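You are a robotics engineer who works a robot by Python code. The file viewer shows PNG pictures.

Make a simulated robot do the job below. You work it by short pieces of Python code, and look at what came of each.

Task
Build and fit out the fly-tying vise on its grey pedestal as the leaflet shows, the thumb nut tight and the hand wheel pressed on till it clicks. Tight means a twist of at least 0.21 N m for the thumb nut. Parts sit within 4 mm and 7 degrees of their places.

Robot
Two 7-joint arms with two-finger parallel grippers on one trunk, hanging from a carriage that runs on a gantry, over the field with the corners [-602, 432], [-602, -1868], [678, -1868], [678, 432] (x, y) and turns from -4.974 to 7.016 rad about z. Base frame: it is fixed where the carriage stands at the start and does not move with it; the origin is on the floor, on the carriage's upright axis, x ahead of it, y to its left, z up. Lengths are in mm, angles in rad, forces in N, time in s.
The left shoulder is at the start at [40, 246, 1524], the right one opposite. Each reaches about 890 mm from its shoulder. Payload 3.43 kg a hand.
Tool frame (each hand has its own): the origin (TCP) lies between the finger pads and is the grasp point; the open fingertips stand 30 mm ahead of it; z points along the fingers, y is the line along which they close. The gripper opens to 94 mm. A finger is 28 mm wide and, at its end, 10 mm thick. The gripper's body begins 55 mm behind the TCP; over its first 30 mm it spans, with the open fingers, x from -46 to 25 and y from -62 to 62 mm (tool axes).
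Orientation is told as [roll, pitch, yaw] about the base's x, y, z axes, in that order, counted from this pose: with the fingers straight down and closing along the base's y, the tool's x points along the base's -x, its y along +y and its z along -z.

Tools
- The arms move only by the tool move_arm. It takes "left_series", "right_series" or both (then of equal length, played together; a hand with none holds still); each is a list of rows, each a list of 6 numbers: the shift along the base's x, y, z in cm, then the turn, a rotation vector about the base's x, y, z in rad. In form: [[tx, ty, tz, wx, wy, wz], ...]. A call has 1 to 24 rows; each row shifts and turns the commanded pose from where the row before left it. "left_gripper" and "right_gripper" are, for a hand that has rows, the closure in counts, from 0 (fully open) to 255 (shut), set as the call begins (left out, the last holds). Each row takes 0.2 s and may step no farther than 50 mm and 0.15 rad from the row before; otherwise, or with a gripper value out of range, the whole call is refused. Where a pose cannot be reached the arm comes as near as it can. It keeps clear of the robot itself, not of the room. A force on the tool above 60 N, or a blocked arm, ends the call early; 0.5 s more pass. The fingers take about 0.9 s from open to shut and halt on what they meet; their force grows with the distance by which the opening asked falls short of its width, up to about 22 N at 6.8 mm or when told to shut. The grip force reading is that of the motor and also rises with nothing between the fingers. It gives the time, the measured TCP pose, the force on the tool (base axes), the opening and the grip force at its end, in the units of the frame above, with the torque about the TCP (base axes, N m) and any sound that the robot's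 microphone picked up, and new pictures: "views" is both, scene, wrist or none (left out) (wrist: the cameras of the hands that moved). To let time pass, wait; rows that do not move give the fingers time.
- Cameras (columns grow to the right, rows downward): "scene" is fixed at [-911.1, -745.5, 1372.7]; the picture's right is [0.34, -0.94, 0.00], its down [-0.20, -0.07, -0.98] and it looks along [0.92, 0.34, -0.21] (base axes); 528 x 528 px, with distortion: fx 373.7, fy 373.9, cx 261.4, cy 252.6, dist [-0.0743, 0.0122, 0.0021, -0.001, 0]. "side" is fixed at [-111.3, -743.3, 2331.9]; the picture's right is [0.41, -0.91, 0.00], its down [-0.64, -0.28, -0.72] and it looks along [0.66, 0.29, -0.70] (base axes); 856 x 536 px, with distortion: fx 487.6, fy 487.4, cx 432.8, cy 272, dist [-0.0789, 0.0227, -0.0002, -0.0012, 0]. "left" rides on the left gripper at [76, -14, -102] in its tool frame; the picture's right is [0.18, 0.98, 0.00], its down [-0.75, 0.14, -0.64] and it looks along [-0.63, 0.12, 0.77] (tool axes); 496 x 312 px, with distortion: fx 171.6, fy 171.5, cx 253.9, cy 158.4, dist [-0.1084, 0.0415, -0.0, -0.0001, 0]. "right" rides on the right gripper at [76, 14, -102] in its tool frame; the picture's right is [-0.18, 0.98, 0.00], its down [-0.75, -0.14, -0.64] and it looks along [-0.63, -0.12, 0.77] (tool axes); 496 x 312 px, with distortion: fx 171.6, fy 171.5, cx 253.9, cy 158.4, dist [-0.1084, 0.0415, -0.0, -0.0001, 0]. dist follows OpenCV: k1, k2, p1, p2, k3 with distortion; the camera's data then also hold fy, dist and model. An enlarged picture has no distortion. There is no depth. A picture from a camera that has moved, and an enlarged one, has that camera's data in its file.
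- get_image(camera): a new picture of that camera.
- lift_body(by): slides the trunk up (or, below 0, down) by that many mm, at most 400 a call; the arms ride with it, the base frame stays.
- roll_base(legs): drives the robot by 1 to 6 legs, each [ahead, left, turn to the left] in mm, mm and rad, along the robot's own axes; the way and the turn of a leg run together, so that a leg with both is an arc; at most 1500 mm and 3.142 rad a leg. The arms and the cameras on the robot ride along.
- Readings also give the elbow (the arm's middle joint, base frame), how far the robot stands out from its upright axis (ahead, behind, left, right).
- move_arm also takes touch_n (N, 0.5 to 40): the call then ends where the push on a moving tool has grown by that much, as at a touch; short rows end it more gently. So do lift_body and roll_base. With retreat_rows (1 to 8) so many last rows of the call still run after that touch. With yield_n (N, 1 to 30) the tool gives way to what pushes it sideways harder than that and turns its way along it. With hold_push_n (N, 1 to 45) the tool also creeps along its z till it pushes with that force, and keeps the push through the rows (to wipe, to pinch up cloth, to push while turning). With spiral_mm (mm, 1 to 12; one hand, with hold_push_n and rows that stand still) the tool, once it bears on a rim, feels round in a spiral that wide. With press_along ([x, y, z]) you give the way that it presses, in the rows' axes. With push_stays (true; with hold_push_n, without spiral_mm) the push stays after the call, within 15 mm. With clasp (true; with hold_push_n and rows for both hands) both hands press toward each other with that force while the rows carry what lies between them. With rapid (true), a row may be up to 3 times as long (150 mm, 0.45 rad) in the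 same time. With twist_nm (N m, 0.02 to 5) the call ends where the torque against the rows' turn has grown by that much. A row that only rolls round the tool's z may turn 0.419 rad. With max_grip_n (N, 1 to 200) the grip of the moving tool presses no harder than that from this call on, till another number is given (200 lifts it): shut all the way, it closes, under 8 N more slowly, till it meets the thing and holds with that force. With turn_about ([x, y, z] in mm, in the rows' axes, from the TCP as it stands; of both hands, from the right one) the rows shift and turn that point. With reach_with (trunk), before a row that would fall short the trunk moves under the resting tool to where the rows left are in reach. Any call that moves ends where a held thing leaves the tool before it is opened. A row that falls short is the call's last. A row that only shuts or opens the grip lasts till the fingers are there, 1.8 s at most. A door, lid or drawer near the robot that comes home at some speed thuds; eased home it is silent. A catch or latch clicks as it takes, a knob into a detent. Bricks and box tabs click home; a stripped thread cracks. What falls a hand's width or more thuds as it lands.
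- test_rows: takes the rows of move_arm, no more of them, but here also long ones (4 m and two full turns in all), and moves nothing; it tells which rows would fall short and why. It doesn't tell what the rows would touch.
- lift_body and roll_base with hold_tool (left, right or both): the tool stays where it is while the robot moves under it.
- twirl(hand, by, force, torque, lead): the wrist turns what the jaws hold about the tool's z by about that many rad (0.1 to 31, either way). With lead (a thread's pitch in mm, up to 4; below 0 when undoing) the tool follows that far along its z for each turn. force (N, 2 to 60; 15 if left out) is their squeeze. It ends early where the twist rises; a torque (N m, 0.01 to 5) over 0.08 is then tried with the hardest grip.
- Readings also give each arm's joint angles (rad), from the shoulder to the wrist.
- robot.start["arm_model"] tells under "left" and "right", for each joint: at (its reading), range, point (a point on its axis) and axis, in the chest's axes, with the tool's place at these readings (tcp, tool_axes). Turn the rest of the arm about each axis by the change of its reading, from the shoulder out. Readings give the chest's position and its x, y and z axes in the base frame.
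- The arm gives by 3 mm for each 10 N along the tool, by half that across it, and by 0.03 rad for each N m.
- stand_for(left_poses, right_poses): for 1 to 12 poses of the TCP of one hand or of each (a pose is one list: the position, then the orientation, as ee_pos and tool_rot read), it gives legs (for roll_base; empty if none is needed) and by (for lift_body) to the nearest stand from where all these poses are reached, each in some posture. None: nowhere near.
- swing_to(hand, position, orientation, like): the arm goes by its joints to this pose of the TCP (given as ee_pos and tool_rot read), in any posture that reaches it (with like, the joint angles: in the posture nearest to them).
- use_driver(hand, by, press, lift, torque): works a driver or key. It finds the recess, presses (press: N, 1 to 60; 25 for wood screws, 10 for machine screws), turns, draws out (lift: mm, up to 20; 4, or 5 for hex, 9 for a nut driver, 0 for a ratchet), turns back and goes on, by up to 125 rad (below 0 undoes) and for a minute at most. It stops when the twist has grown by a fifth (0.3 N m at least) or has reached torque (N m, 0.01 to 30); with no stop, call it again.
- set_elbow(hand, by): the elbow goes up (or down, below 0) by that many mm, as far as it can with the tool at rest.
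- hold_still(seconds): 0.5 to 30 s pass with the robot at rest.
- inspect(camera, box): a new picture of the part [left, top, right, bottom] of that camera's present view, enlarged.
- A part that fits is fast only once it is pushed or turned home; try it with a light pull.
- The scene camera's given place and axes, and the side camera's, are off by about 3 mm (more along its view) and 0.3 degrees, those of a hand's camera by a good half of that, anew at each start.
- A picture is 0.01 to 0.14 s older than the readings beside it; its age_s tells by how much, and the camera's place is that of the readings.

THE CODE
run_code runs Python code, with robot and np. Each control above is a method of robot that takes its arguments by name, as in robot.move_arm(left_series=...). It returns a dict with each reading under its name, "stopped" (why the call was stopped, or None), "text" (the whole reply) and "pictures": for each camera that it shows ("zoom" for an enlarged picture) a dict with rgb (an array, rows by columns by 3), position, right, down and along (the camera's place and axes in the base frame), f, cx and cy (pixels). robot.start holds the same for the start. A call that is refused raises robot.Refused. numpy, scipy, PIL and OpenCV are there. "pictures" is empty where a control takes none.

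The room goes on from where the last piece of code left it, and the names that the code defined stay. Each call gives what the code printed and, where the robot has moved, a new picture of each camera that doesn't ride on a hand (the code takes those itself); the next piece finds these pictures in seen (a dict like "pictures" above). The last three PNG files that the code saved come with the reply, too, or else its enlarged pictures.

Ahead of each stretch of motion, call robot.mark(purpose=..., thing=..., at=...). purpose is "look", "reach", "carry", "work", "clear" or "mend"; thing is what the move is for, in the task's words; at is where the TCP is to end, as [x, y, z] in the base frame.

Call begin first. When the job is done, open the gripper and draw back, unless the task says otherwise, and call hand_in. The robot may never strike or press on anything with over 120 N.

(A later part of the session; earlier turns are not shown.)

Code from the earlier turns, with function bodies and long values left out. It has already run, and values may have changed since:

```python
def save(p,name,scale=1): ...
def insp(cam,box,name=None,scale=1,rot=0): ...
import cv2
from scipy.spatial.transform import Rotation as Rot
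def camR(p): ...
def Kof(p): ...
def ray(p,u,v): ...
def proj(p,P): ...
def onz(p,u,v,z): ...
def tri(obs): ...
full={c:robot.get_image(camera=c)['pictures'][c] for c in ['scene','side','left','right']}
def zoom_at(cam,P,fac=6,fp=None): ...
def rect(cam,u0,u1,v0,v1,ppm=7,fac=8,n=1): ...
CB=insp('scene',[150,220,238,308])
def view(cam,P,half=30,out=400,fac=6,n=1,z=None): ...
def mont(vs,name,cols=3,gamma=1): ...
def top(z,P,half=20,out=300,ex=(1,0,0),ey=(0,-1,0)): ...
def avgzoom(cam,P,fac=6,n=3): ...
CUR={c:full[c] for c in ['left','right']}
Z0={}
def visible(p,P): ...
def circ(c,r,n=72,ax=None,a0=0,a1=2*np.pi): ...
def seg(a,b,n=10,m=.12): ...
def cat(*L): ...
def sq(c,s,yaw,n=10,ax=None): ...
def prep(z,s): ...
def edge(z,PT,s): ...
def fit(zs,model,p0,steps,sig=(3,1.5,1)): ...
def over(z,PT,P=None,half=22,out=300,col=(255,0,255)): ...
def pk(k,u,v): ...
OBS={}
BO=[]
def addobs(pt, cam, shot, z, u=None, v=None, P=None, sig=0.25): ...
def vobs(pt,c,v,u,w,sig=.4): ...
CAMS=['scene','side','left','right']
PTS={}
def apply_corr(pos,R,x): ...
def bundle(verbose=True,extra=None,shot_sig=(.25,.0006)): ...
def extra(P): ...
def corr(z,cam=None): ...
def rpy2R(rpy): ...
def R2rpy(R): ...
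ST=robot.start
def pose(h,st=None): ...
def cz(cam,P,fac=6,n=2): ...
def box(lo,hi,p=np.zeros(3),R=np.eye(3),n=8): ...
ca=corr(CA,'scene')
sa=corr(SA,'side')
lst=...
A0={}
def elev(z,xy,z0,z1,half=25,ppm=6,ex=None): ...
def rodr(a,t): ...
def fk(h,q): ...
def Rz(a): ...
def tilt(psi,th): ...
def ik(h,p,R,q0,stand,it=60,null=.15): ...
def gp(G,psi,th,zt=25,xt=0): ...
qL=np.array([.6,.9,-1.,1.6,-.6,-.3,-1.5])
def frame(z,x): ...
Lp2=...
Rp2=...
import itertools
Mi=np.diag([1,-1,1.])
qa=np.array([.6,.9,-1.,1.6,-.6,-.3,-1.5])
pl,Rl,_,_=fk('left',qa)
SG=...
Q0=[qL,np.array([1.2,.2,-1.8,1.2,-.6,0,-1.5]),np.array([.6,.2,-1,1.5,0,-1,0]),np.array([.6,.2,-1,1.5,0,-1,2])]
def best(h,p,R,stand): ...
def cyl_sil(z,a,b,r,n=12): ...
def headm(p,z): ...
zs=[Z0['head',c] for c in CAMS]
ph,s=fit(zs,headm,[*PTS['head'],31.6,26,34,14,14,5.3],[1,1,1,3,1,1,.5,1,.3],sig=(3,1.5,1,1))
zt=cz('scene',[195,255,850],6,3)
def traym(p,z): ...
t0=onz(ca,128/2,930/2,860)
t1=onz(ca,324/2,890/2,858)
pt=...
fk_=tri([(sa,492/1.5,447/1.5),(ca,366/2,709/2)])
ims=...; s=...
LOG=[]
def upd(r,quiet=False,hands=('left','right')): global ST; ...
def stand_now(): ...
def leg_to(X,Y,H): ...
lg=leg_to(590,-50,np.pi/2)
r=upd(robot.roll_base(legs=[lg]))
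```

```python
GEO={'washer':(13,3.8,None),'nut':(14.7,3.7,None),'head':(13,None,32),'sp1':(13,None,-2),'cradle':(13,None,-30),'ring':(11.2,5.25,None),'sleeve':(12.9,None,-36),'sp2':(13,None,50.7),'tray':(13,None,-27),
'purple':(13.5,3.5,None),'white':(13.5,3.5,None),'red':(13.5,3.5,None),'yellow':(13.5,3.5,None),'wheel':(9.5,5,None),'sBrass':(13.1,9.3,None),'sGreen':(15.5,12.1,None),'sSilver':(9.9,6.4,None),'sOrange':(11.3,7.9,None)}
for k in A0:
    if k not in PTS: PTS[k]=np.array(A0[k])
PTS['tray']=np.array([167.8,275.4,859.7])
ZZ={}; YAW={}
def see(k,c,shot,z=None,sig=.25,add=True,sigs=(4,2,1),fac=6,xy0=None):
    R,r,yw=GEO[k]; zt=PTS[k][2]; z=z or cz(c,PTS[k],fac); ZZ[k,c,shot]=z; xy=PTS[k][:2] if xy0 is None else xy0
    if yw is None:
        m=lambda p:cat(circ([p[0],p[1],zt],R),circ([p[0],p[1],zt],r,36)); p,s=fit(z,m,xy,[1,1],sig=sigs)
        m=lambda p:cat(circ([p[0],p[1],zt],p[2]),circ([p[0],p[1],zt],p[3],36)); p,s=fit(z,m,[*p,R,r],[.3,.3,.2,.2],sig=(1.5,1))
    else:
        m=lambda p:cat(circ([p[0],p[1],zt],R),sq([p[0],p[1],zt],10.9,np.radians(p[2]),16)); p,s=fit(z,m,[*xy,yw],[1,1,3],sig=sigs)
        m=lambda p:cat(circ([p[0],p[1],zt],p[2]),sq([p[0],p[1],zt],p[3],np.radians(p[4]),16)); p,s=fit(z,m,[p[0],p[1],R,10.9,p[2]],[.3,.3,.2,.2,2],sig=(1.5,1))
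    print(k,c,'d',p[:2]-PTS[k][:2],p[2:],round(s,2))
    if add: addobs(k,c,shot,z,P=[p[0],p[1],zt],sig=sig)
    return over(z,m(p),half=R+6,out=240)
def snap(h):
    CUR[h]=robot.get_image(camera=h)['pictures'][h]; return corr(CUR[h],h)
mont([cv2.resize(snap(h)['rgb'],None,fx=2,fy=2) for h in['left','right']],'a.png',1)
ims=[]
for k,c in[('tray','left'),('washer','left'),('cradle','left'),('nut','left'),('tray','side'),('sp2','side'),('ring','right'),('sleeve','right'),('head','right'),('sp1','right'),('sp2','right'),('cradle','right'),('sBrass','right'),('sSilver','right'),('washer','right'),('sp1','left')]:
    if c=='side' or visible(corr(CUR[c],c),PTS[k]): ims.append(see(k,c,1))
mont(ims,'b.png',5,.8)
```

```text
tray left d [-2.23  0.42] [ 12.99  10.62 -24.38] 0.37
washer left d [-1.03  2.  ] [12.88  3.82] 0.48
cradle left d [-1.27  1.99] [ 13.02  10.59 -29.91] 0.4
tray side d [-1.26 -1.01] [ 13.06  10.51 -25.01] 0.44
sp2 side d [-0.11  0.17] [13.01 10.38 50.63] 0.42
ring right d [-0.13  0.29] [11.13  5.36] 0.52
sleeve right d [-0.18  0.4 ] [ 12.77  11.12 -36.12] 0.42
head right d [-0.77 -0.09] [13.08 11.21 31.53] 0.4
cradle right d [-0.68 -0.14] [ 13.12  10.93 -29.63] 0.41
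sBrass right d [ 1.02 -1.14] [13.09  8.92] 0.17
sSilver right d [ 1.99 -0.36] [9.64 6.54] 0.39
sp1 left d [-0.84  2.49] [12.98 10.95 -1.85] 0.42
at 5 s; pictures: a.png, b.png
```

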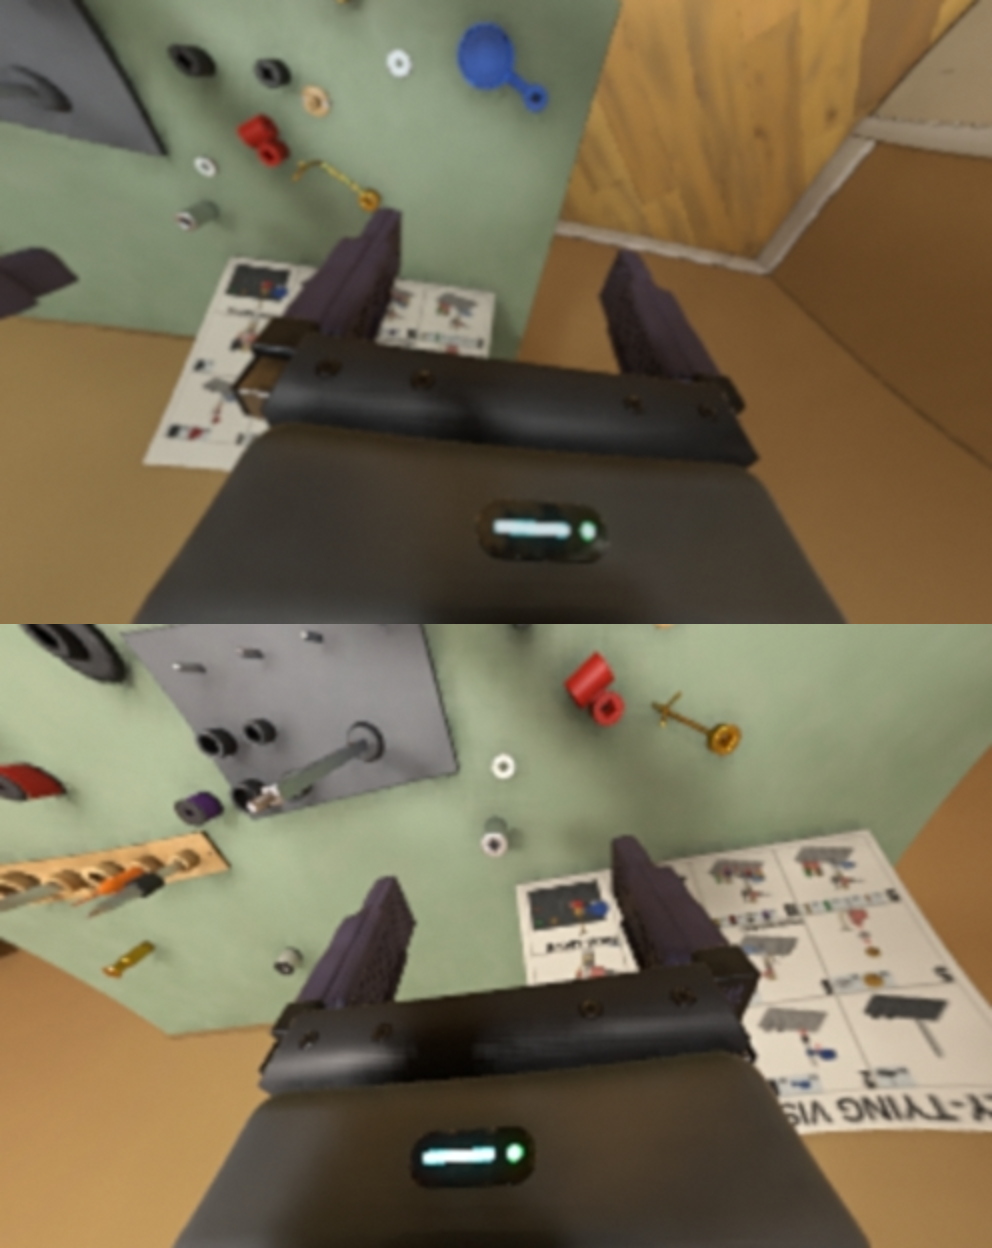

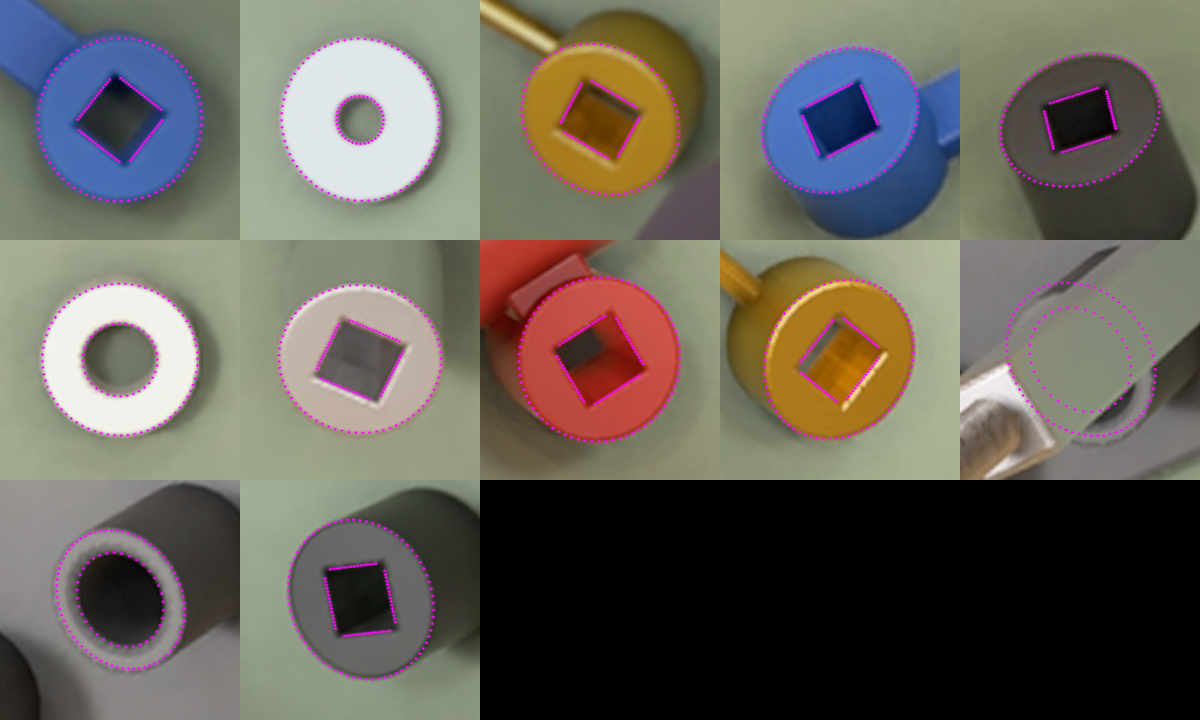

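```python
def delobs(k,c,shot): BO[:]=[b for b in BO if not(b[0]==k and b[1]==c and b[2]==shot)]
delobs('sBrass','right',1)
ims=[]
for k,c in[('head','left'),('ring','left'),('sleeve','left'),('sp2','left'),('purple','right'),('white','right'),('sOrange','right')]:
    ims.append(see(k,c,1))
for k in['purple','white','red','yellow','wheel','sBrass','sGreen','sSilver','sOrange']:
    for c in['side','scene']:
        im=see(k,c,0,z=corr(Z0[k,c]),sig=.3 if c=='side' else .6,sigs=(1.5,1))
        if k[0]!='s': ims.append(im)
addobs('tray','scene',0,full['scene'],P=full['scene']['position']+OBS['tray','scene']*100,sig=.5)
mont(ims,'b.png',5,.8)
zs1=cz('right',PTS['shoulder']+[0,0,8]); zb1=cz('right',PTS['boss'])
mont([view(None,PTS['shoulder']+[0,0,8],16,500,z=zs1),view(None,PTS['boss'],30,500,z=zb1)],'a.png',2,.8)
```

```text
head left d [-1.09  2.48] [12.97 10.44 32.53] 0.41
ring left d [-1.    2.84] [11.14  5.22] 0.47
sleeve left d [-1.37  2.35] [ 12.71  10.46 -36.49] 0.36
sp2 left d [-0.75  2.73] [12.93 10.73 51.25] 0.39
purple right d [4.26 0.59] [14.25  3.63] 0.42
white right d [3.31 3.6 ] [14.91  2.89] 0.41
sOrange right d [ 2.6  -0.88] [11.18  8.09] 0.38
purple side d [-0.25  0.1 ] [14.68  3.95] 0.36
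purple scene d [ 0.56 -0.31] [12.97 12.96] 0.35
white side d [0.08 0.26] [14.65  2.64] 0.48
white scene d [10.63  6.31] [0. 0.] 0.46
red side d [-0.44  0.95] [14.04  3.55] 0.42
red scene d [2.73 2.78] [13.91 -0.  ] 0.32
yellow side d [-1.07 -0.21] [14.67  2.77] 0.45
yellow scene d [-8.18 -3.78] [13.89 13.89] 0.42
wheel side d [-0.51  0.87] [9.82 5.29] 0.43
wheel scene d [9.8  3.22] [-0.  0.] 0.59
sBrass side d [0.02 0.27] [12.99  9.43] 0.39
sBrass scene d [-0.91 -0.86] [13.08  7.12] 0.41
sGreen side d [0.07 0.03] [15.58 11.92] 0.42
sGreen scene d [ 0.84 -0.09] [14.4  14.29] 0.4
sSilver side d [0.06 0.03] [9.74 6.42] 0.38
sSilver scene d [-1.5  -1.15] [10.07  7.73] 0.35
sOrange side d [ 0.08 -0.  ] [11.27  7.92] 0.39
sOrange scene d [-0.63  0.06] [11.13  7.34] 0.33
at 5 s; pictures: b.png, a.png
```

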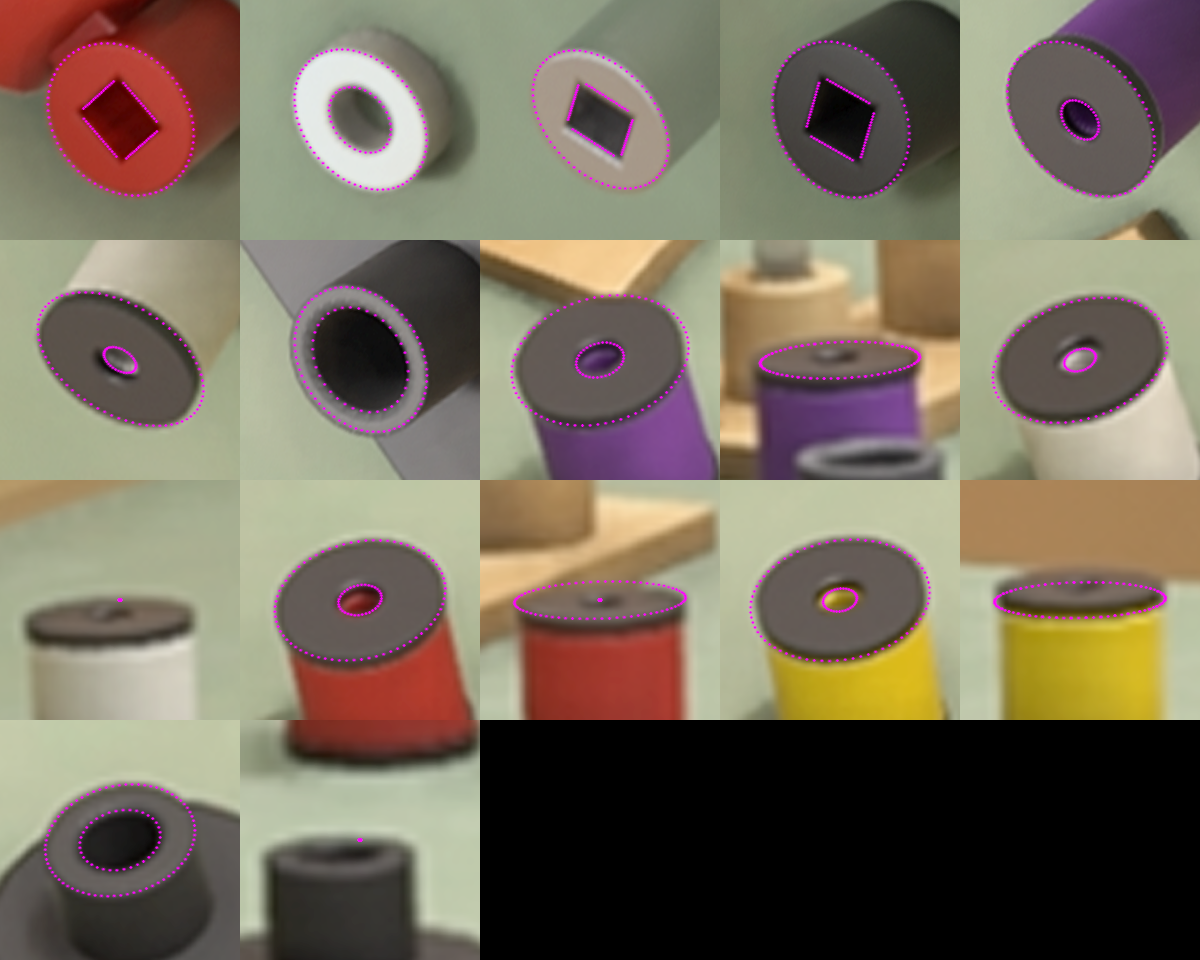

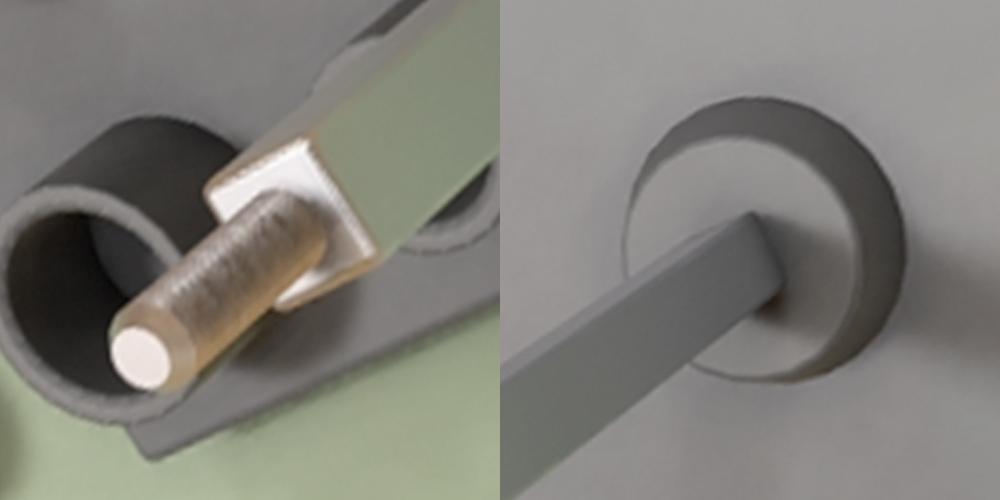

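```python
for k in['purple','white','red','yellow','wheel']:
    vobs(k,'scene',CB,lst[k][1][0]/2,lst[k][1][1]/2,.6)
v=view(None,PTS['shoulder']+[0,0,8],16,500,z=zs1)
def see_stem(z,c,shot,g_top=None,g_sh=None,add=True,sigs=(3,1.5,1)):
    zt=PTS['studtop'][2]; zs=PTS['shoulder'][2]
    m1=lambda p:circ([p[0],p[1],zt],p[2],36)
    p1,s1=fit(z,m1,[*(PTS['studtop'][:2] if g_top is None else g_top[:2]),2.0],[.3,.3,.05],sig=sigs)
    m2=lambda p:sq([p[0],p[1],zs-.3],p[2],np.radians(p[3]),16)
    p2,s2=fit(z,m2,[*(PTS['shoulder'][:2] if g_sh is None else g_sh[:2]),10,0],[.3,.3,.1,1],sig=sigs)
    print('studtop',p1,round(s1,2),'shoulder',p2,round(s2,2))
    if add:
        addobs('studtop',c,shot,z,P=[p1[0],p1[1],zt],sig=.15); addobs('shoulder',c,shot,z,P=[p2[0],p2[1],zs-.3],sig=.25)
    return over(z,cat(m1(p1),m2(p2)),P=PTS['shoulder']+[0,0,8],half=16,out=400)
im=see_stem(zs1,'right',1,onz(v,140,358,PTS['studtop'][2]),onz(v,293,223,PTS['shoulder'][2]))
vb=view(None,PTS['boss'],30,500,z=zb1); g=onz(vb,237,258,PTS['boss'][2])
m=lambda p:circ([p[0],p[1],PTS['boss'][2]],p[2]); p,s=fit(zb1,m,[*g[:2],15],[.5,.5,.3],sig=(1.5,1)); print(p,s); addobs('boss','right',1,zb1,P=[p[0],p[1],PTS['boss'][2]],sig=.3)
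mont([im,over(zb1,m(p),half=25,out=400)],'a.png',2,.8)
HT={'sp1':25,'sp2':25,'head':28,'cradle':16,'tray':16}
def extra(P):
    r=[(P['sp1'][2]-P['sp2'][2])/.2,(P['tray'][2]-P['cradle'][2])/.3,(P['purple'][2]-P['white'][2])/.4,(P['purple'][2]-P['red'][2])/.4,(P['purple'][2]-P['yellow'][2])/.4]
    for a in('shoulder','studtop'): r+=list((P[a][:2]-P['boss'][:2])/.2)
    return r
_=bundle(extra=extra); print(_)
```

```text
studtop [701.91 372.29   2.07] 0.54 shoulder [701.91 372.43   9.59   0.59] 0.36
[701.67 371.8   15.09] 0.26433953963748097
scene [-0.04  1.22  2.57] [-4.22  0.45  1.21] sd [1.65 1.71 2.88] [0.89 0.99 1.34]
side [ 0.8   0.06 -2.77] [ 3.52  0.45 -1.46] sd [1.7  1.67 2.75] [0.92 1.01 1.12]
left [-0.45  0.5  -1.07] [1.12 1.92 1.13] sd [0.59 0.86 1.02] [1.47 1.31 1.19]
right [ 0.72 -1.34 -1.79] [ 0.17 -2.67 -1.23] sd [0.58 0.81 1.07] [1.   1.05 1.12]
boss [698.75 371.78 869.39] sd [0.82 0.6  1.58] sc0:0.2 ri0:0.4 ri1:0.3
cradle [357.7  431.19 861.96] sd [0.38 0.45 1.47] sc0:0.2 si0:0.0 le0:0.1 le1:0.1 ri1:0.1
head [473.66 385.75 873.97] sd [0.45 0.43 1.47] sc0:0.2 si0:0.1 le0:0.0 ri0:0.2 ri1:0.2 le1:0.1
jawtip [969.84 441.51 978.25] sd [1.77 1.31 1.7 ] sc0:0.4 si0:0.4 ri0:0.4
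nut [376.02 211.2  861.65] sd [0.38 0.4  1.43] sc0:0.1 si0:0.1 le0:0.1
pedNW [620.33 416.69 857.1 ] sd [1.25 1.3  1.86] sc0:0.2 si0:0.8 ri0:1.0
purple [906.21 392.56 876.54] sd [1.3  0.84 1.67] ri0:0.8 ri1:0.2 si0:0.2 sc0:0.2
red [1052.95  345.4   876.51] sd [1.64 1.08 1.71] si0:0.1 sc0:0.4
ring [573.88 421.67 853.9 ] sd [0.61 0.53 1.52] sc0:0.3 si0:0.2 le0:0.2 ri0:0.1 ri1:0.1 le1:0.1
sBrass [784.42 392.45 880.63] sd [1.17 0.97 1.73] si0:0.1 sc0:0.2
sGreen [834.96 392.91 880.02] sd [1.27 1.01 1.75] si0:0.0 sc0:0.1
sOrange [834.14 341.89 880.57] sd [1.1  0.73 1.6 ] ri1:0.2 si0:0.3 sc0:0.8
sSilver [788.83 341.75 880.89] sd [1.   0.68 1.59] ri1:0.1 si0:0.2 sc0:0.2
shoulder [ 698.7   371.82 1025.17] sd [0.83 0.61 1.4 ] sc0:0.2 si0:0.4 ri0:0.3 ri1:0.1
sleeve [595.7  485.39 893.88] sd [0.68 0.62 1.49] sc0:0.8 si0:0.2 le0:0.0 ri0:0.3 ri1:0.2 le1:0.2
sp1 [456.01 299.2  871.11] sd [0.41 0.38 1.45] sc0:0.2 si0:0.1 le0:0.2 ri0:0.1 le1:0.1
sp2 [537.2  304.96 871.08] sd [0.52 0.43 1.45] sc0:0.5 le0:0.1 ri0:0.1 si1:0.1 le1:0.2
studtop [ 698.79  371.69 1045.56] sd [0.83 0.6  1.38] sc0:0.5 si0:0.2 ri0:0.8 ri1:0.1
tray [165.88 274.1  862.1 ] sd [0.45 0.41 1.46] le1:0.0 si1:0.1 sc0:0.5
washer [320.66 268.98 848.57] sd [0.34 0.35 1.45] sc0:0.3 si0:0.1 le0:0.1 le1:0.1
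wheel [901.5  268.31 870.39] sd [1.39 1.02 1.77] si0:0.1 sc0:0.5
white [941.55 618.56 876.61] sd [1.48 1.21 1.72] ri1:0.2 si0:0.2 sc0:0.8
yellow [1191.24  288.95  876.51] sd [1.94 1.21 1.72] si0:0.0 sc0:0.1
{('left', 0): array([-0.02,  0.22,  0.14,  0.  , -0.  ,  0.  ]), ('left', 1): array([-0.  , -0.19, -0.16, -0.  ,  0.  , -0.  ]), ('right', 0): array([-0.04, -0.1 , -0.33, -0.  , -0.  ,  0.  ]), ('right', 1): array([ 0.07,  0.05,  0.28,  0.  ,  0.  , -0.  ])}
at 5 s; pictures: a.png
```

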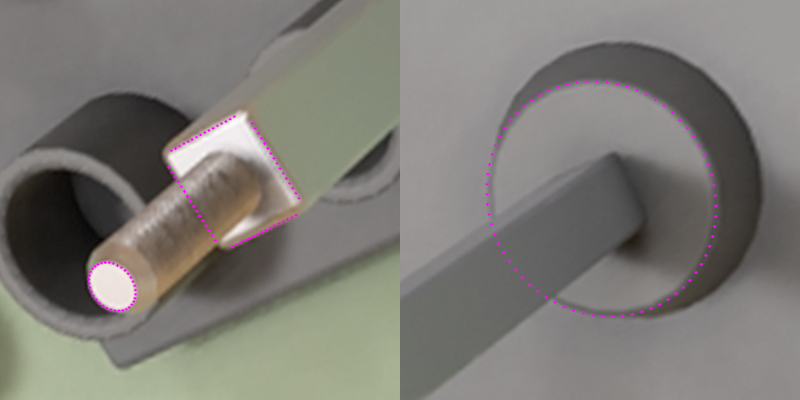

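```python
ZT=846.2
def cylpts(x,y,r,z0,z1,dz=6):
    zs=np.linspace(z0,z1,max(2,int((z1-z0)/dz)+1)); n=1 if r<2.5 else max(6,int(r)); t=np.linspace(0,2*np.pi,n,endpoint=False)
    return np.array([[x+r*np.cos(a),y+r*np.sin(a),z] for z in zs for a in t]+[[x,y,z1]])
def linepts(a,b,d=5):
    a=np.array(a,float);b=np.array(b,float); return np.linspace(a,b,int(np.linalg.norm(b-a)/d)+2)
S=PTS['studtop'][:2].copy()
OB={'stem':np.vstack([cylpts(*S,6,860,1025),cylpts(*S,3,1025,1046),cylpts(*S,16,858,869)]),
'leaflet':np.array([[x,560+s*152,848+s*262] for x in np.linspace(160,590,22) for s in np.linspace(0,1,16)]),
'ped':np.array([[x,y,858] for x in np.linspace(619,859,25) for y in np.linspace(266,417,16)])}
for k,r in dict(sp1=13,sp2=13,sleeve=13,nut=15,ring=11,washer=13,purple=14,white=14,red=14,yellow=14,sBrass=13,sGreen=16,sSilver=10,sOrange=12).items(): OB[k]=cylpts(*PTS[k][:2],r,ZT,PTS[k][2])
def headpts(c,yw,zt):
    d=np.array([np.cos(yw),np.sin(yw),0]); n=np.array([np.sin(yw),-np.cos(yw),0]); b=np.array([c[0],c[1],zt-14])+25.6*n
    return np.vstack([cylpts(c[0],c[1],13,zt-28,zt)]+[circ(b+s*d,14,12,ax=(n,np.array([0,0,1.])))[0] for s in np.linspace(-17,17,6)])
def cradlepts(c,yw,zt):
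    d=np.array([np.cos(yw),np.sin(yw),0]); n=np.array([np.sin(yw),-np.cos(yw),0]); a=np.array([c[0],c[1],zt-11]); e=a+68*d; f=e+[0,0,42]
    return np.vstack([cylpts(c[0],c[1],13,zt-16,zt),linepts(a,e),linepts(e,f),linepts(f,f+13*n+[0,0,13]),linepts(f,f-13*n+[0,0,13])])
def traypts(c,yw,zt):
    d=np.array([np.cos(yw),np.sin(yw)]); return np.vstack([cylpts(c[0],c[1],13,zt-16,zt),cylpts(*(np.array(c[:2])+66*d),30,zt-16,zt-2)])
OB['head']=headpts(PTS['head'],np.radians(32),874); OB['cradle']=cradlepts(PTS['cradle'],np.radians(-30),862); OB['tray']=traypts(PTS['tray'],np.radians(-24.5),862)
OB['peg']=np.vstack([cylpts(417,320,16,ZT,850),cylpts(417,320,7,ZT,867)])
OB['jaw']=np.vstack([cylpts(970,441.5,9.5,850,931),cylpts(970,441.5,4,931,978)]); OB['orange']=np.vstack([cylpts(1025,441.5,7.5,850,915),cylpts(1025,441.5,1,915,948)]); OB['silver']=cylpts(1136,442,6,850,942)
OB['green']=cylpts(1070,289,11,ZT,912); OB['brass']=cylpts(1162,556,10,ZT,908); OB['wheel']=np.vstack([cylpts(901.5,268.3,22,ZT,857),cylpts(901.5,268.3,9.5,ZT,871)])
OB['rack']=np.vstack([cylpts(970+55*i,442,r,850,872) for i,r in enumerate([11,13,15,12,17])])
for i in range(4): OB['pin%d'%(i+1)]=cylpts(650.5+55*i,292,3,858,885)
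def dbox(Q,lo,hi): return np.linalg.norm(np.maximum(np.maximum(np.array(lo)-Q,Q-np.array(hi)),0),axis=1)
def dseg(Q,a,b):
    t=np.clip((Q-a)@(b-a)/((b-a)@(b-a)),0,1); return np.linalg.norm(Q-a-t[:,None]*(b-a),axis=1)
def hand_d(h,p,R,w,X):
    Q=(X-p)@R; s=-1 if h=='left' else 1; cam=np.array([76+5,s*15,-102-6.]); d={}
    d['finger']=np.minimum.reduce([dbox(Q,[-14,w/2,0],[14,w/2+10,31]),dbox(Q,[-14,-w/2-10,0],[14,-w/2,31]),dbox(Q,[-15,w/2,-55],[15,w/2+15,5]),dbox(Q,[-15,-w/2-15,-55],[15,-w/2,5])])
    d['body']=np.minimum.reduce([dbox(Q,[-25,-50,-108],[25,50,-55]),dbox(Q,[-46,-30,-125],[0,30,-58]),dseg(Q,np.array([0,0,-120.]),np.array([0,0,-150.]))-38])
    d['cam']=np.minimum(np.linalg.norm(Q-cam,axis=1)-22,dseg(Q,cam,np.array([30,s*6,-125.]))-10)
    return d
def arm_caps(h,q,stand):
    tp,tR,P,A=fk(h,q); C=Rz(stand[3]); P=P@C.T+stand[:3]; A=A@C.T
    return {'wrist':(P[5]-22*A[5],P[5]+22*A[5],46),'j5':(P[4]-15*A[4],P[4]+15*A[4],48),'fore':(P[3],P[4],40),'elbow':(P[3]-20*A[3],P[3]+20*A[3],60),'upper':(P[2],P[3],50)}
TAB=np.array([[x,y,ZT] for x in np.arange(125,1330,12) for y in np.arange(165,770,12)])
def clear(h,p,R,w,q=None,stand=None,skip=(),table=True):
    out=[]; caps=arm_caps(h,q,stand) if q is not None else {}
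    for k,X in list(OB.items())+([('table',TAB)] if table else []):
        if k in skip: continue
        if k=='table': X=X[np.linalg.norm(X-p,axis=1)<600]
        if len(X)==0: continue
        for n,d in hand_d(h,p,R,w,X).items(): out.append((float(d.min()),n,k))
        for n,(a,b,r) in caps.items(): out.append((float(dseg(X,a,b).min()-r),n,k))
    return sorted(out)
def qnow(h): return np.array(ST[h+'_joint angles'],float)
from scipy.spatial.transform import Slerp
def path(h,wps,step=40,astep=.13,start=None,blend=25,n=None,ease=True):
    """poses through waypoints (p,R), corners rounded, even steps with soft ends"""
    W=[start or pose(h)]+[(np.array(p,float),R) for p,R in wps]; P=[];Rs=[]
    for (a,Ra),(b,Rb) in zip(W[:-1],W[1:]):
        rv=Rot.from_matrix(Rb@Ra.T).as_rotvec(); m=max(2,int(max(np.linalg.norm(b-a),np.linalg.norm(rv)*step/astep)))
        for t in np.arange(m)/m: P.append(a+(b-a)*t); Rs.append(Rot.from_rotvec(rv*t).as_matrix()@Ra)
    P.append(W[-1][0]); Rs.append(W[-1][1]); P=np.array(P); Rs=np.array(Rs)
    if blend and len(W)>2:
        N=len(P); P2=P.copy(); R2=Rs.copy()
        for i in range(N):
            k=min(int(blend),i,N-1-i); P2[i]=P[i-k:i+k+1].mean(0); U,_,Vt=np.linalg.svd(Rs[i-k:i+k+1].mean(0)); R2[i]=U@Vt
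        P,Rs=P2,R2
    RR=Rot.from_matrix(Rs); ds=np.maximum(np.linalg.norm(np.diff(P,axis=0),axis=1)/step,(RR[1:]*RR[:-1].inv()).magnitude()/astep)+1e-9; s=np.concatenate([[0],np.cumsum(ds)])
    if n is None: n=max(1,int(np.ceil(s[-1]+(1.0 if ease and s[-1]>1 else 0))))
    wgt=np.ones(n)
    if ease and n>2: wgt[0]=.55; wgt[-1]=.45
    tt=np.minimum(np.cumsum(wgt)/wgt.sum()*s[-1],s[-1]); sl=Slerp(s,RR)
    return [W[0]]+[(np.array([np.interp(t,s,P[:,j]) for j in range(3)]),sl(t).as_matrix()) for t in tt]
def rows(ps): return [[*((b[0]-a[0])/10).tolist(),*Rot.from_matrix(b[1]@a[1].T).as_rotvec().tolist()] for a,b in zip(ps[:-1],ps[1:])]
def check(h,ps,w,skip=(),q=None,stand=None,test=True,null=.03,held=None):
    q=qnow(h) if q is None else q; stand=stand_now() if stand is None else stand; worst={}; mg=9; em=0
    fine=[ps[0]]
    for a,b in zip(ps[:-1],ps[1:]): fine+=[((a[0]+b[0])/2,Slerp([0,1],Rot.from_matrix([a[1],b[1]]))(.5).as_matrix()),b]
    for i,(p,R) in enumerate(fine):
        q,e,m,P=ik(h,p,R,q,stand,it=14,null=null); mg=min(mg,m); em=max(em,e)
        cl=clear(h,p,R,w,q,stand,skip)[:6]
        if held is not None:
            X=held@R.T+p
            for k,Y in OB.items():
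                if k not in skip: cl.append((float(np.min(np.linalg.norm(X[:,None]-Y[None],axis=2))),'held',k))
        for d,n,k in cl:
            if d<worst.get((n,k),(1e9,))[0]: worst[n,k]=(d,i/2)
    print('rows',len(ps)-1,'ik err %.1f margin %.2f'%(em,mg),'q',q,'elbow',P[3].round())
    print('  clear:',['%s-%s %.0f@%g'%(n,k,d,i) for (n,k),(d,i) in sorted(worst.items(),key=lambda a:a[1][0])[:6]])
    if test and len(ps)<=25:
        t=robot.test_rows(**{h+'_series':rows(ps)}); print('  test:',t['text'].replace('\n',' | '))
    return q
p,R=pose('right'); stand=stand_now(); print(stand)
for dz in(0,125,240):
    st=stand-[0,0,dz,0]; ps=path('right',[([573.9,421.7,ZT+32],R)],start=(p-[0,0,dz],R)); check('right',ps,50,stand=st,test=dz==0,null=0)
```

```text
[ 594.3   -41.8  1524.      1.57]
rows 8 ik err 0.0 margin 0.08 q [ 0.38 -0.31 -0.41  0.7   0.28 -1.16  0.25] elbow [ 725.  142. 1238.]
  clear: ['finger-table 1@8', 'finger-ped 10@8', 'finger-ring 14@7.5', 'finger-sleeve 36@8', 'body-sleeve 42@8', 'finger-head 45@8']
  test: every row is in reach
rows 4 ik err 0.0 margin 0.08 q [ 0.29 -0.19 -0.6   1.25  0.41 -1.6   0.22] elbow [ 758.  116. 1091.]
  clear: ['finger-table 1@4', 'finger-ped 10@4', 'finger-ring 14@3.5', 'finger-sleeve 36@4', 'body-sleeve 42@4', 'finger-head 45@4']
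rows 1 ik err 0.0 margin 0.08 q [ 0.37 -0.12 -0.69  1.53  0.44 -1.92  0.28] elbow [778. 142. 982.]
  clear: ['finger-table 1@1', 'finger-ped 10@1', 'finger-ring 12@0', 'finger-sleeve 36@1', 'body-sleeve 42@1', 'finger-head 43@0']
at 5 s; pictures: scene, side
```

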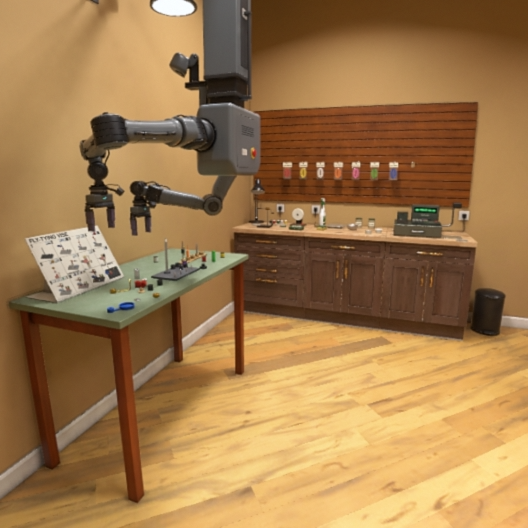

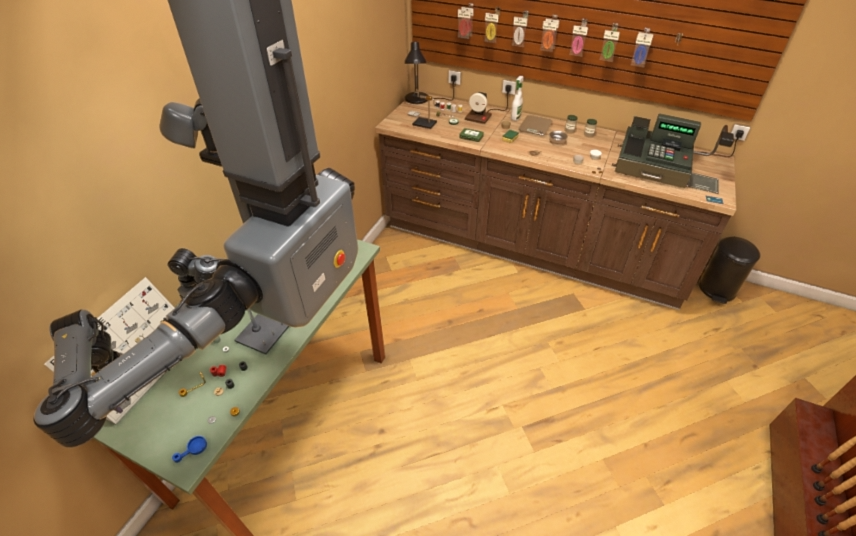

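```python
def cnt(w): return int(round(np.clip(255*(1-w/94),0,255)))
def mv(h,ps,w=None,quiet=False,**kw):
    rs=rows(ps) if isinstance(ps[0],tuple) else ps
    for i in range(0,len(rs),24):
        a={h+'_series':rs[i:i+24]}
        if w is not None and i==0: a[h+'_gripper']=cnt(w)
        r=upd(robot.move_arm(**a,**kw),quiet=quiet,hands=(h,))
        if r['stopped']: break
    return r
robot.mark(purpose='reach',thing='white ring',at=[574,422,878])
upd(robot.lift_body(by=-125))
ps=path('right',[([573.9,421.7,ZT+31+18],tilt(-90,0))]); check('right',ps,46,null=0)
mv('right',ps,46)
ims=[see(k,'right',2) for k in['ring','head','sleeve'] if visible(snap('right'),PTS[k])]
mont(ims,'b.png',3,.8); save(snap('right'),'a.png',2)
```

```text
t=7.5 stopped=None
  left [ 192.   307.2 1073.1] rpy [0.0, -0.001, 1.572] F [0.2, 0.4, -0.5] T [0.03, 0.01, -0.01] open 93.7 grip 0.1 
     q [ 1.26  1.4  -1.42  2.13 -1.46 -0.13  2.29] elbow [19.0, 80.7, 1375.1]
  right [570.9 419.9 995.4] rpy [0.002, 0.001, 1.57] F [-0.1, -0.4, -0.4] T [-0.02, -0.01, -0.03] open 94.1 grip 0.2 
     q [ 0.38 -0.13 -0.7   1.53  0.43 -1.93  0.29] elbow [777.2, 141.3, 1097.8]
rows 4 ik err 0.0 margin 0.08 q [ 0.29 -0.18 -0.62  1.3   0.42 -1.65  0.23] elbow [ 762.  118. 1090.]
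  clear: ['finger-ped 14@4', 'finger-ring 16@4', 'finger-table 18@4', 'finger-sleeve 36@4', 'finger-head 50@4', 'body-sleeve 60@4']
  test: every row is in reach
t=8.8 stopped=None
  right [573.8 423.8 893.4] rpy [-0.002, 0.004, 1.57] F [1.1, -0.4, -0.2] T [0.0, 0.01, -0.02] open 45.9 grip 0.2 
     q [ 0.3  -0.18 -0.61  1.29  0.41 -1.65  0.23] elbow [760.7, 120.5, 1092.8]
  text: right joints allow a turn about the tool's z of: [0.175, -4.887]
ring right d [ 0.67 -0.82] [11.    5.44] 0.45
head right d [ 0.84 -0.81] [12.94 10.69 31.77] 0.4
sleeve right d [2.49 4.  ] [ 12.99  11.09 -73.13] 0.14
at 9 s; pictures: scene, side, b.png, a.png
```

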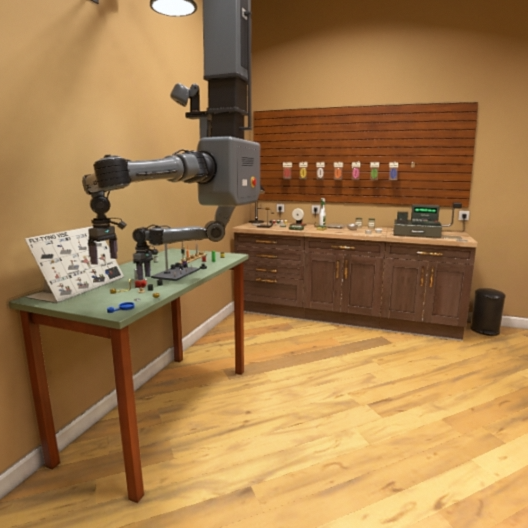

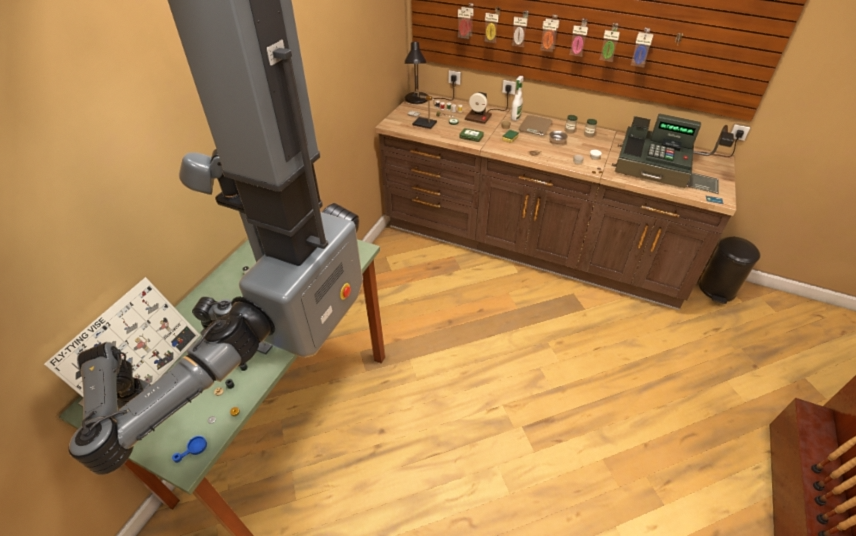

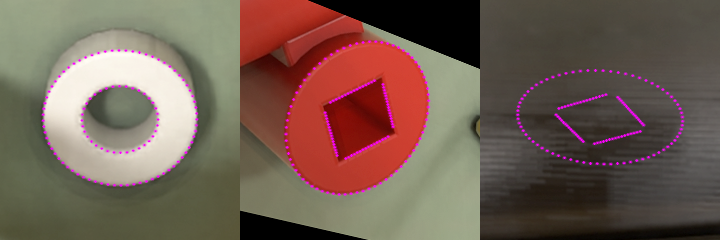

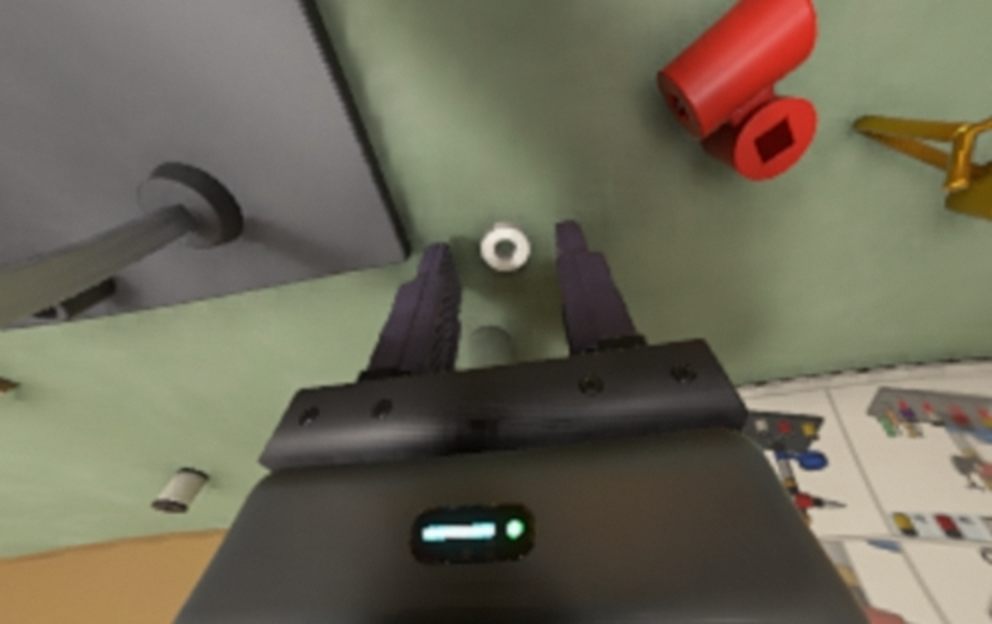

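```python
delobs('sleeve','right',2)
def see_boss(c,shot,z=None):
    z=z or cz(c,PTS['boss']); zb=PTS['boss'][2]
    m=lambda p:cat(circ([p[0],p[1],zb],15.1),sq([p[0],p[1],zb],9.8,0)); p,s=fit(z,m,PTS['boss'][:2],[.5,.5],sig=(3,1.5,1)); print('boss',p-PTS['boss'][:2],s); addobs('boss',c,shot,z,P=[p[0],p[1],zb],sig=.4)
    return over(z,m(p),half=22,out=240)
ims=[see_boss('right',2)]
snap('left')
ims+=[see(k,'left',2) for k in['tray','cradle','washer','head'] if visible(corr(CUR['left'],'left'),PTS[k])]
mont(ims,'a.png',5,.8)
_=bundle(verbose=['ring','studtop','sp1','washer','tray','cradle'],extra=extra)
p,R=pose('right'); print(p, PTS['ring'])
```

```text
boss [ 0.95 -0.51] 0.1895231866224476
tray left d [-0.49  0.89] [ 13.04  10.85 -24.38] 0.36
cradle left d [1.61 0.25] [ 12.16   8.17 -29.74] 0.29
washer left d [0.26 0.62] [12.89  3.85] 0.48
head left d [1.19 1.14] [13.09 10.53 31.53] 0.42
scene [-0.39  1.09  2.92] [-4.26  0.33  1.11] sd [1.65 1.67 2.57] [0.86 0.97 1.31]
side [ 0.42  0.02 -3.  ] [ 3.39  0.24 -1.51] sd [1.65 1.66 2.29] [0.89 0.96 1.11]
left [-0.55  0.06 -1.07] [1.79 1.55 1.37] sd [0.55 0.81 0.96] [1.44 1.28 1.18]
right [ 1.05 -0.79 -1.77] [-0.21 -2.45 -0.96] sd [0.52 0.75 1.01] [0.94 1.02 1.1 ]
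cradle [357.98 431.11 862.33] sd [0.35 0.4  1.29] sc0:0.4 si0:0.2 le0:0.2 le1:0.2 ri1:0.1 le2:0.9
ring [574.05 421.76 854.11] sd [0.51 0.48 1.33] sc0:0.3 si0:0.1 le0:0.2 ri0:0.1 ri1:0.2 le1:0.2 ri2:0.1
sp1 [456.16 299.34 871.33] sd [0.36 0.36 1.28] sc0:0.2 si0:0.1 le0:0.2 ri0:0.2 le1:0.1
studtop [ 699.    371.91 1045.7 ] sd [0.67 0.58 1.26] sc0:0.5 si0:0.2 ri0:0.8 ri1:0.1
tray [165.9  274.26 862.45] sd [0.41 0.39 1.28] le1:0.3 si1:0.1 sc0:0.5 le2:0.5
washer [320.81 269.16 848.74] sd [0.31 0.32 1.28] sc0:0.3 si0:0.1 le0:0.1 le1:0.1 le2:0.2
[573.8 423.8 893.4] [574.05 421.76 854.11]
at 9 s; pictures: a.png
```

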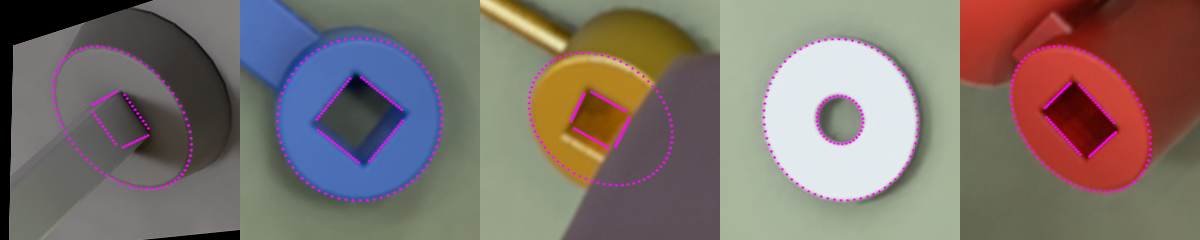

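```python
delobs('cradle','left',2)
dy=(421.8-423.8)/10
rs=[[0.01,dy*.5,-.5,0,0,0],[0.01,dy*.5,-.45,0,0,0],[0,0,-.2,0,0,0]]+[[0,0,-.07,0,0,0]]*12
r=mv('right',rs,touch_n=2.5)
print(r['text'])
```

```text
t=10.8 stopped=stopped in row 8 (right hand): the force on the tool changed by as much as was asked (upper arm on the robot's body); the commanded pose now lies on the row's line, as far along as the tool got
  right [578.2 422.1 880.6] rpy [-0.003, 0.002, 1.569] F [-1.2, -0.6, 0.7] T [0.0, 0.03, 0.04] open 46.2 grip 0.2 
     q [ 0.29 -0.18 -0.6   1.26  0.4  -1.61  0.23] elbow [761.5, 117.5, 1091.7]
  text: right joints allow a turn about the tool's z of: [0.0, -6.109] | the right upper arm leant on something, up to 58 N | hardest press of base, trunk or arm so far: 57 N | stopped in row 8 (right hand): the force on the tool changed by as much as was asked (upper arm on the robot's body); the commanded pose now lies on the row's line, as far along as the tool got
clock: 10.8
left_ee_pos: [192.1, 307.2, 1072.6]
left_tool_rot: [0.0, -0.001, 1.57]
left_wrist_force: [-1.2, -0.4, 0.6]
left_wrist_torque: [0.0, 0.01, 0.0]
left_opening: 93.7
left_grip_force: 0.1
left_joint angles: [1.257, 1.395, -1.424, 2.124, -1.461, -0.131, 2.29]
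left_elbow: [19.6, 82.9, 1376.4]
right_ee_pos: [578.2, 422.1, 880.6]
right_tool_rot: [-0.003, 0.002, 1.569]
right_wrist_force: [-1.2, -0.6, 0.7]
right_wrist_torque: [0.0, 0.03, 0.04]
right_opening: 46.2
right_grip_force: 0.2
right_joint angles: [0.288, -0.183, -0.602, 1.262, 0.401, -1.609, 0.229]
right_elbow: [761.5, 117.5, 1091.7]
right joints allow a turn about the tool's z of: [0.0, -6.109]
the right upper arm leant on something, up to 58 N
trunk travel left (down, up): [-552.0, 229.0]
robot x, y, heading: [595.6, -42.3, 1.567]
stands out: [511.0, 94.0, 646.0, 313.0]
chest position: [593.5, -41.7, 1399.0]
chest axes: [[-0.0007, 1.0, 0.0], [-1.0, -0.0007, 0.0001], [0.0001, 0.0, 1.0]]
hardest press of base, trunk or arm so far: 57 N
stopped in row 8 (right hand): the force on the tool changed by as much as was asked (upper arm on the robot's body); the commanded pose now lies on the row's line, as far along as the tool got
at 11 s; hardest press of base, trunk or arm so far: 57 N; pictures: scene, side
```

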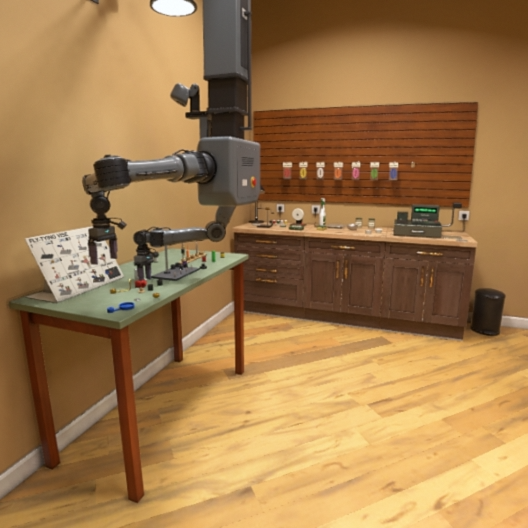

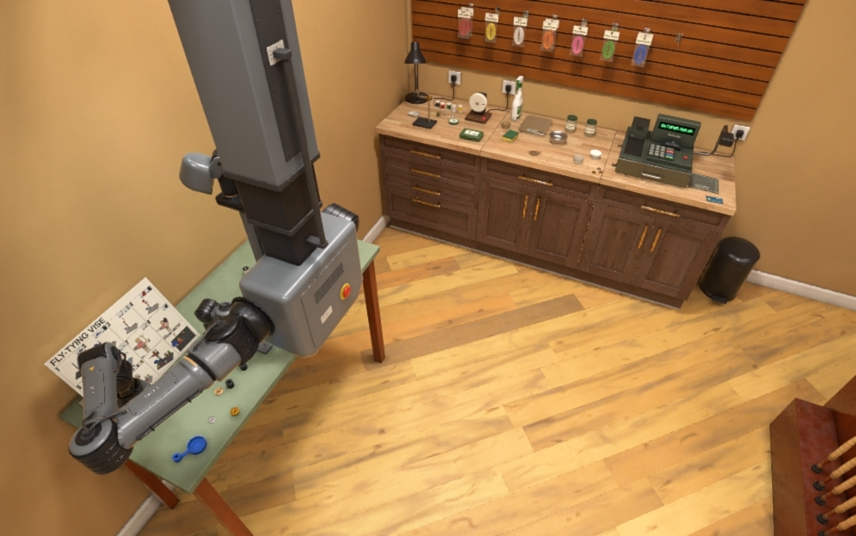

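```python
def selfmotion(h,p,R,q,stand,dq=.08,n=12,sgn=1):
    out=[]; prev=None
    for i in range(n):
        tp,tR,P,A=fk(h,q); J=np.vstack([np.cross(A,tp-P).T/300,A.T]); nv=np.linalg.svd(J)[2][-1]
        if prev is None: nv=nv*np.sign(fk(h,q+.01*nv)[2][3][2]-P[3][2])*sgn
        else: nv=nv*np.sign(nv@prev)
        prev=nv; q,e,m,P=ik(h,p,R,q+dq*nv,stand,it=8,null=0); out.append((q,P[3],m))
    return out
p,R=np.array([574,421.8,877.]),tilt(-90,0); stand=stand_now()
for q,el,m in selfmotion('right',p,R,qnow('right'),stand,.15,12):
    print(q,el.round(),['%s-%s %.0f'%(n,k,d) for d,n,k in clear('right',p,R,46,q,stand) if n in('wrist','j5','fore','elbow')][:2])
z=insp('scene',[170,130,280,260],'a.png',2)
```

```text
[ 0.29 -0.2  -0.61  1.24  0.51 -1.59  0.13] [ 754.  117. 1092.] ['j5-stem 67', 'fore-stem 68']
[ 0.3  -0.21 -0.63  1.22  0.62 -1.59  0.04] [ 750.  119. 1094.] ['wrist-stem 68', 'fore-stem 74']
[ 0.31 -0.23 -0.63  1.19  0.73 -1.58 -0.06] [ 744.  121. 1096.] ['wrist-stem 67', 'fore-stem 79']
[ 0.32 -0.25 -0.63  1.17  0.84 -1.57 -0.16] [ 738.  124. 1099.] ['wrist-stem 66', 'fore-stem 85']
[ 0.33 -0.27 -0.63  1.14  0.94 -1.55 -0.26] [ 731.  126. 1103.] ['wrist-stem 66', 'fore-stem 90']
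[ 0.34 -0.3  -0.61  1.1   1.04 -1.53 -0.36] [ 723.  129. 1107.] ['wrist-stem 66', 'fore-stem 95']
[ 0.35 -0.33 -0.59  1.07  1.13 -1.5  -0.47] [ 714.  131. 1112.] ['wrist-stem 66', 'fore-stem 100']
[ 0.36 -0.36 -0.55  1.04  1.21 -1.46 -0.57] [ 704.  133. 1117.] ['wrist-stem 66', 'fore-stem 105']
[ 0.37 -0.4  -0.49  1.01  1.27 -1.41 -0.66] [ 694.  134. 1123.] ['wrist-stem 66', 'fore-stem 110']
[ 0.37 -0.4  -0.46  0.99  1.31 -1.38 -0.71] [ 694.  136. 1124.] ['wrist-stem 57', 'fore-stem 103']
[ 0.37 -0.4  -0.44  0.99  1.32 -1.36 -0.73] [ 695.  137. 1124.] ['wrist-stem 52', 'fore-stem 99']
[ 0.37 -0.4  -0.43  0.98  1.33 -1.36 -0.75] [ 695.  137. 1124.] ['wrist-stem 50', 'fore-stem 97']
at 11 s; hardest press of base, trunk or arm so far: 57 N; pictures: a.png
```

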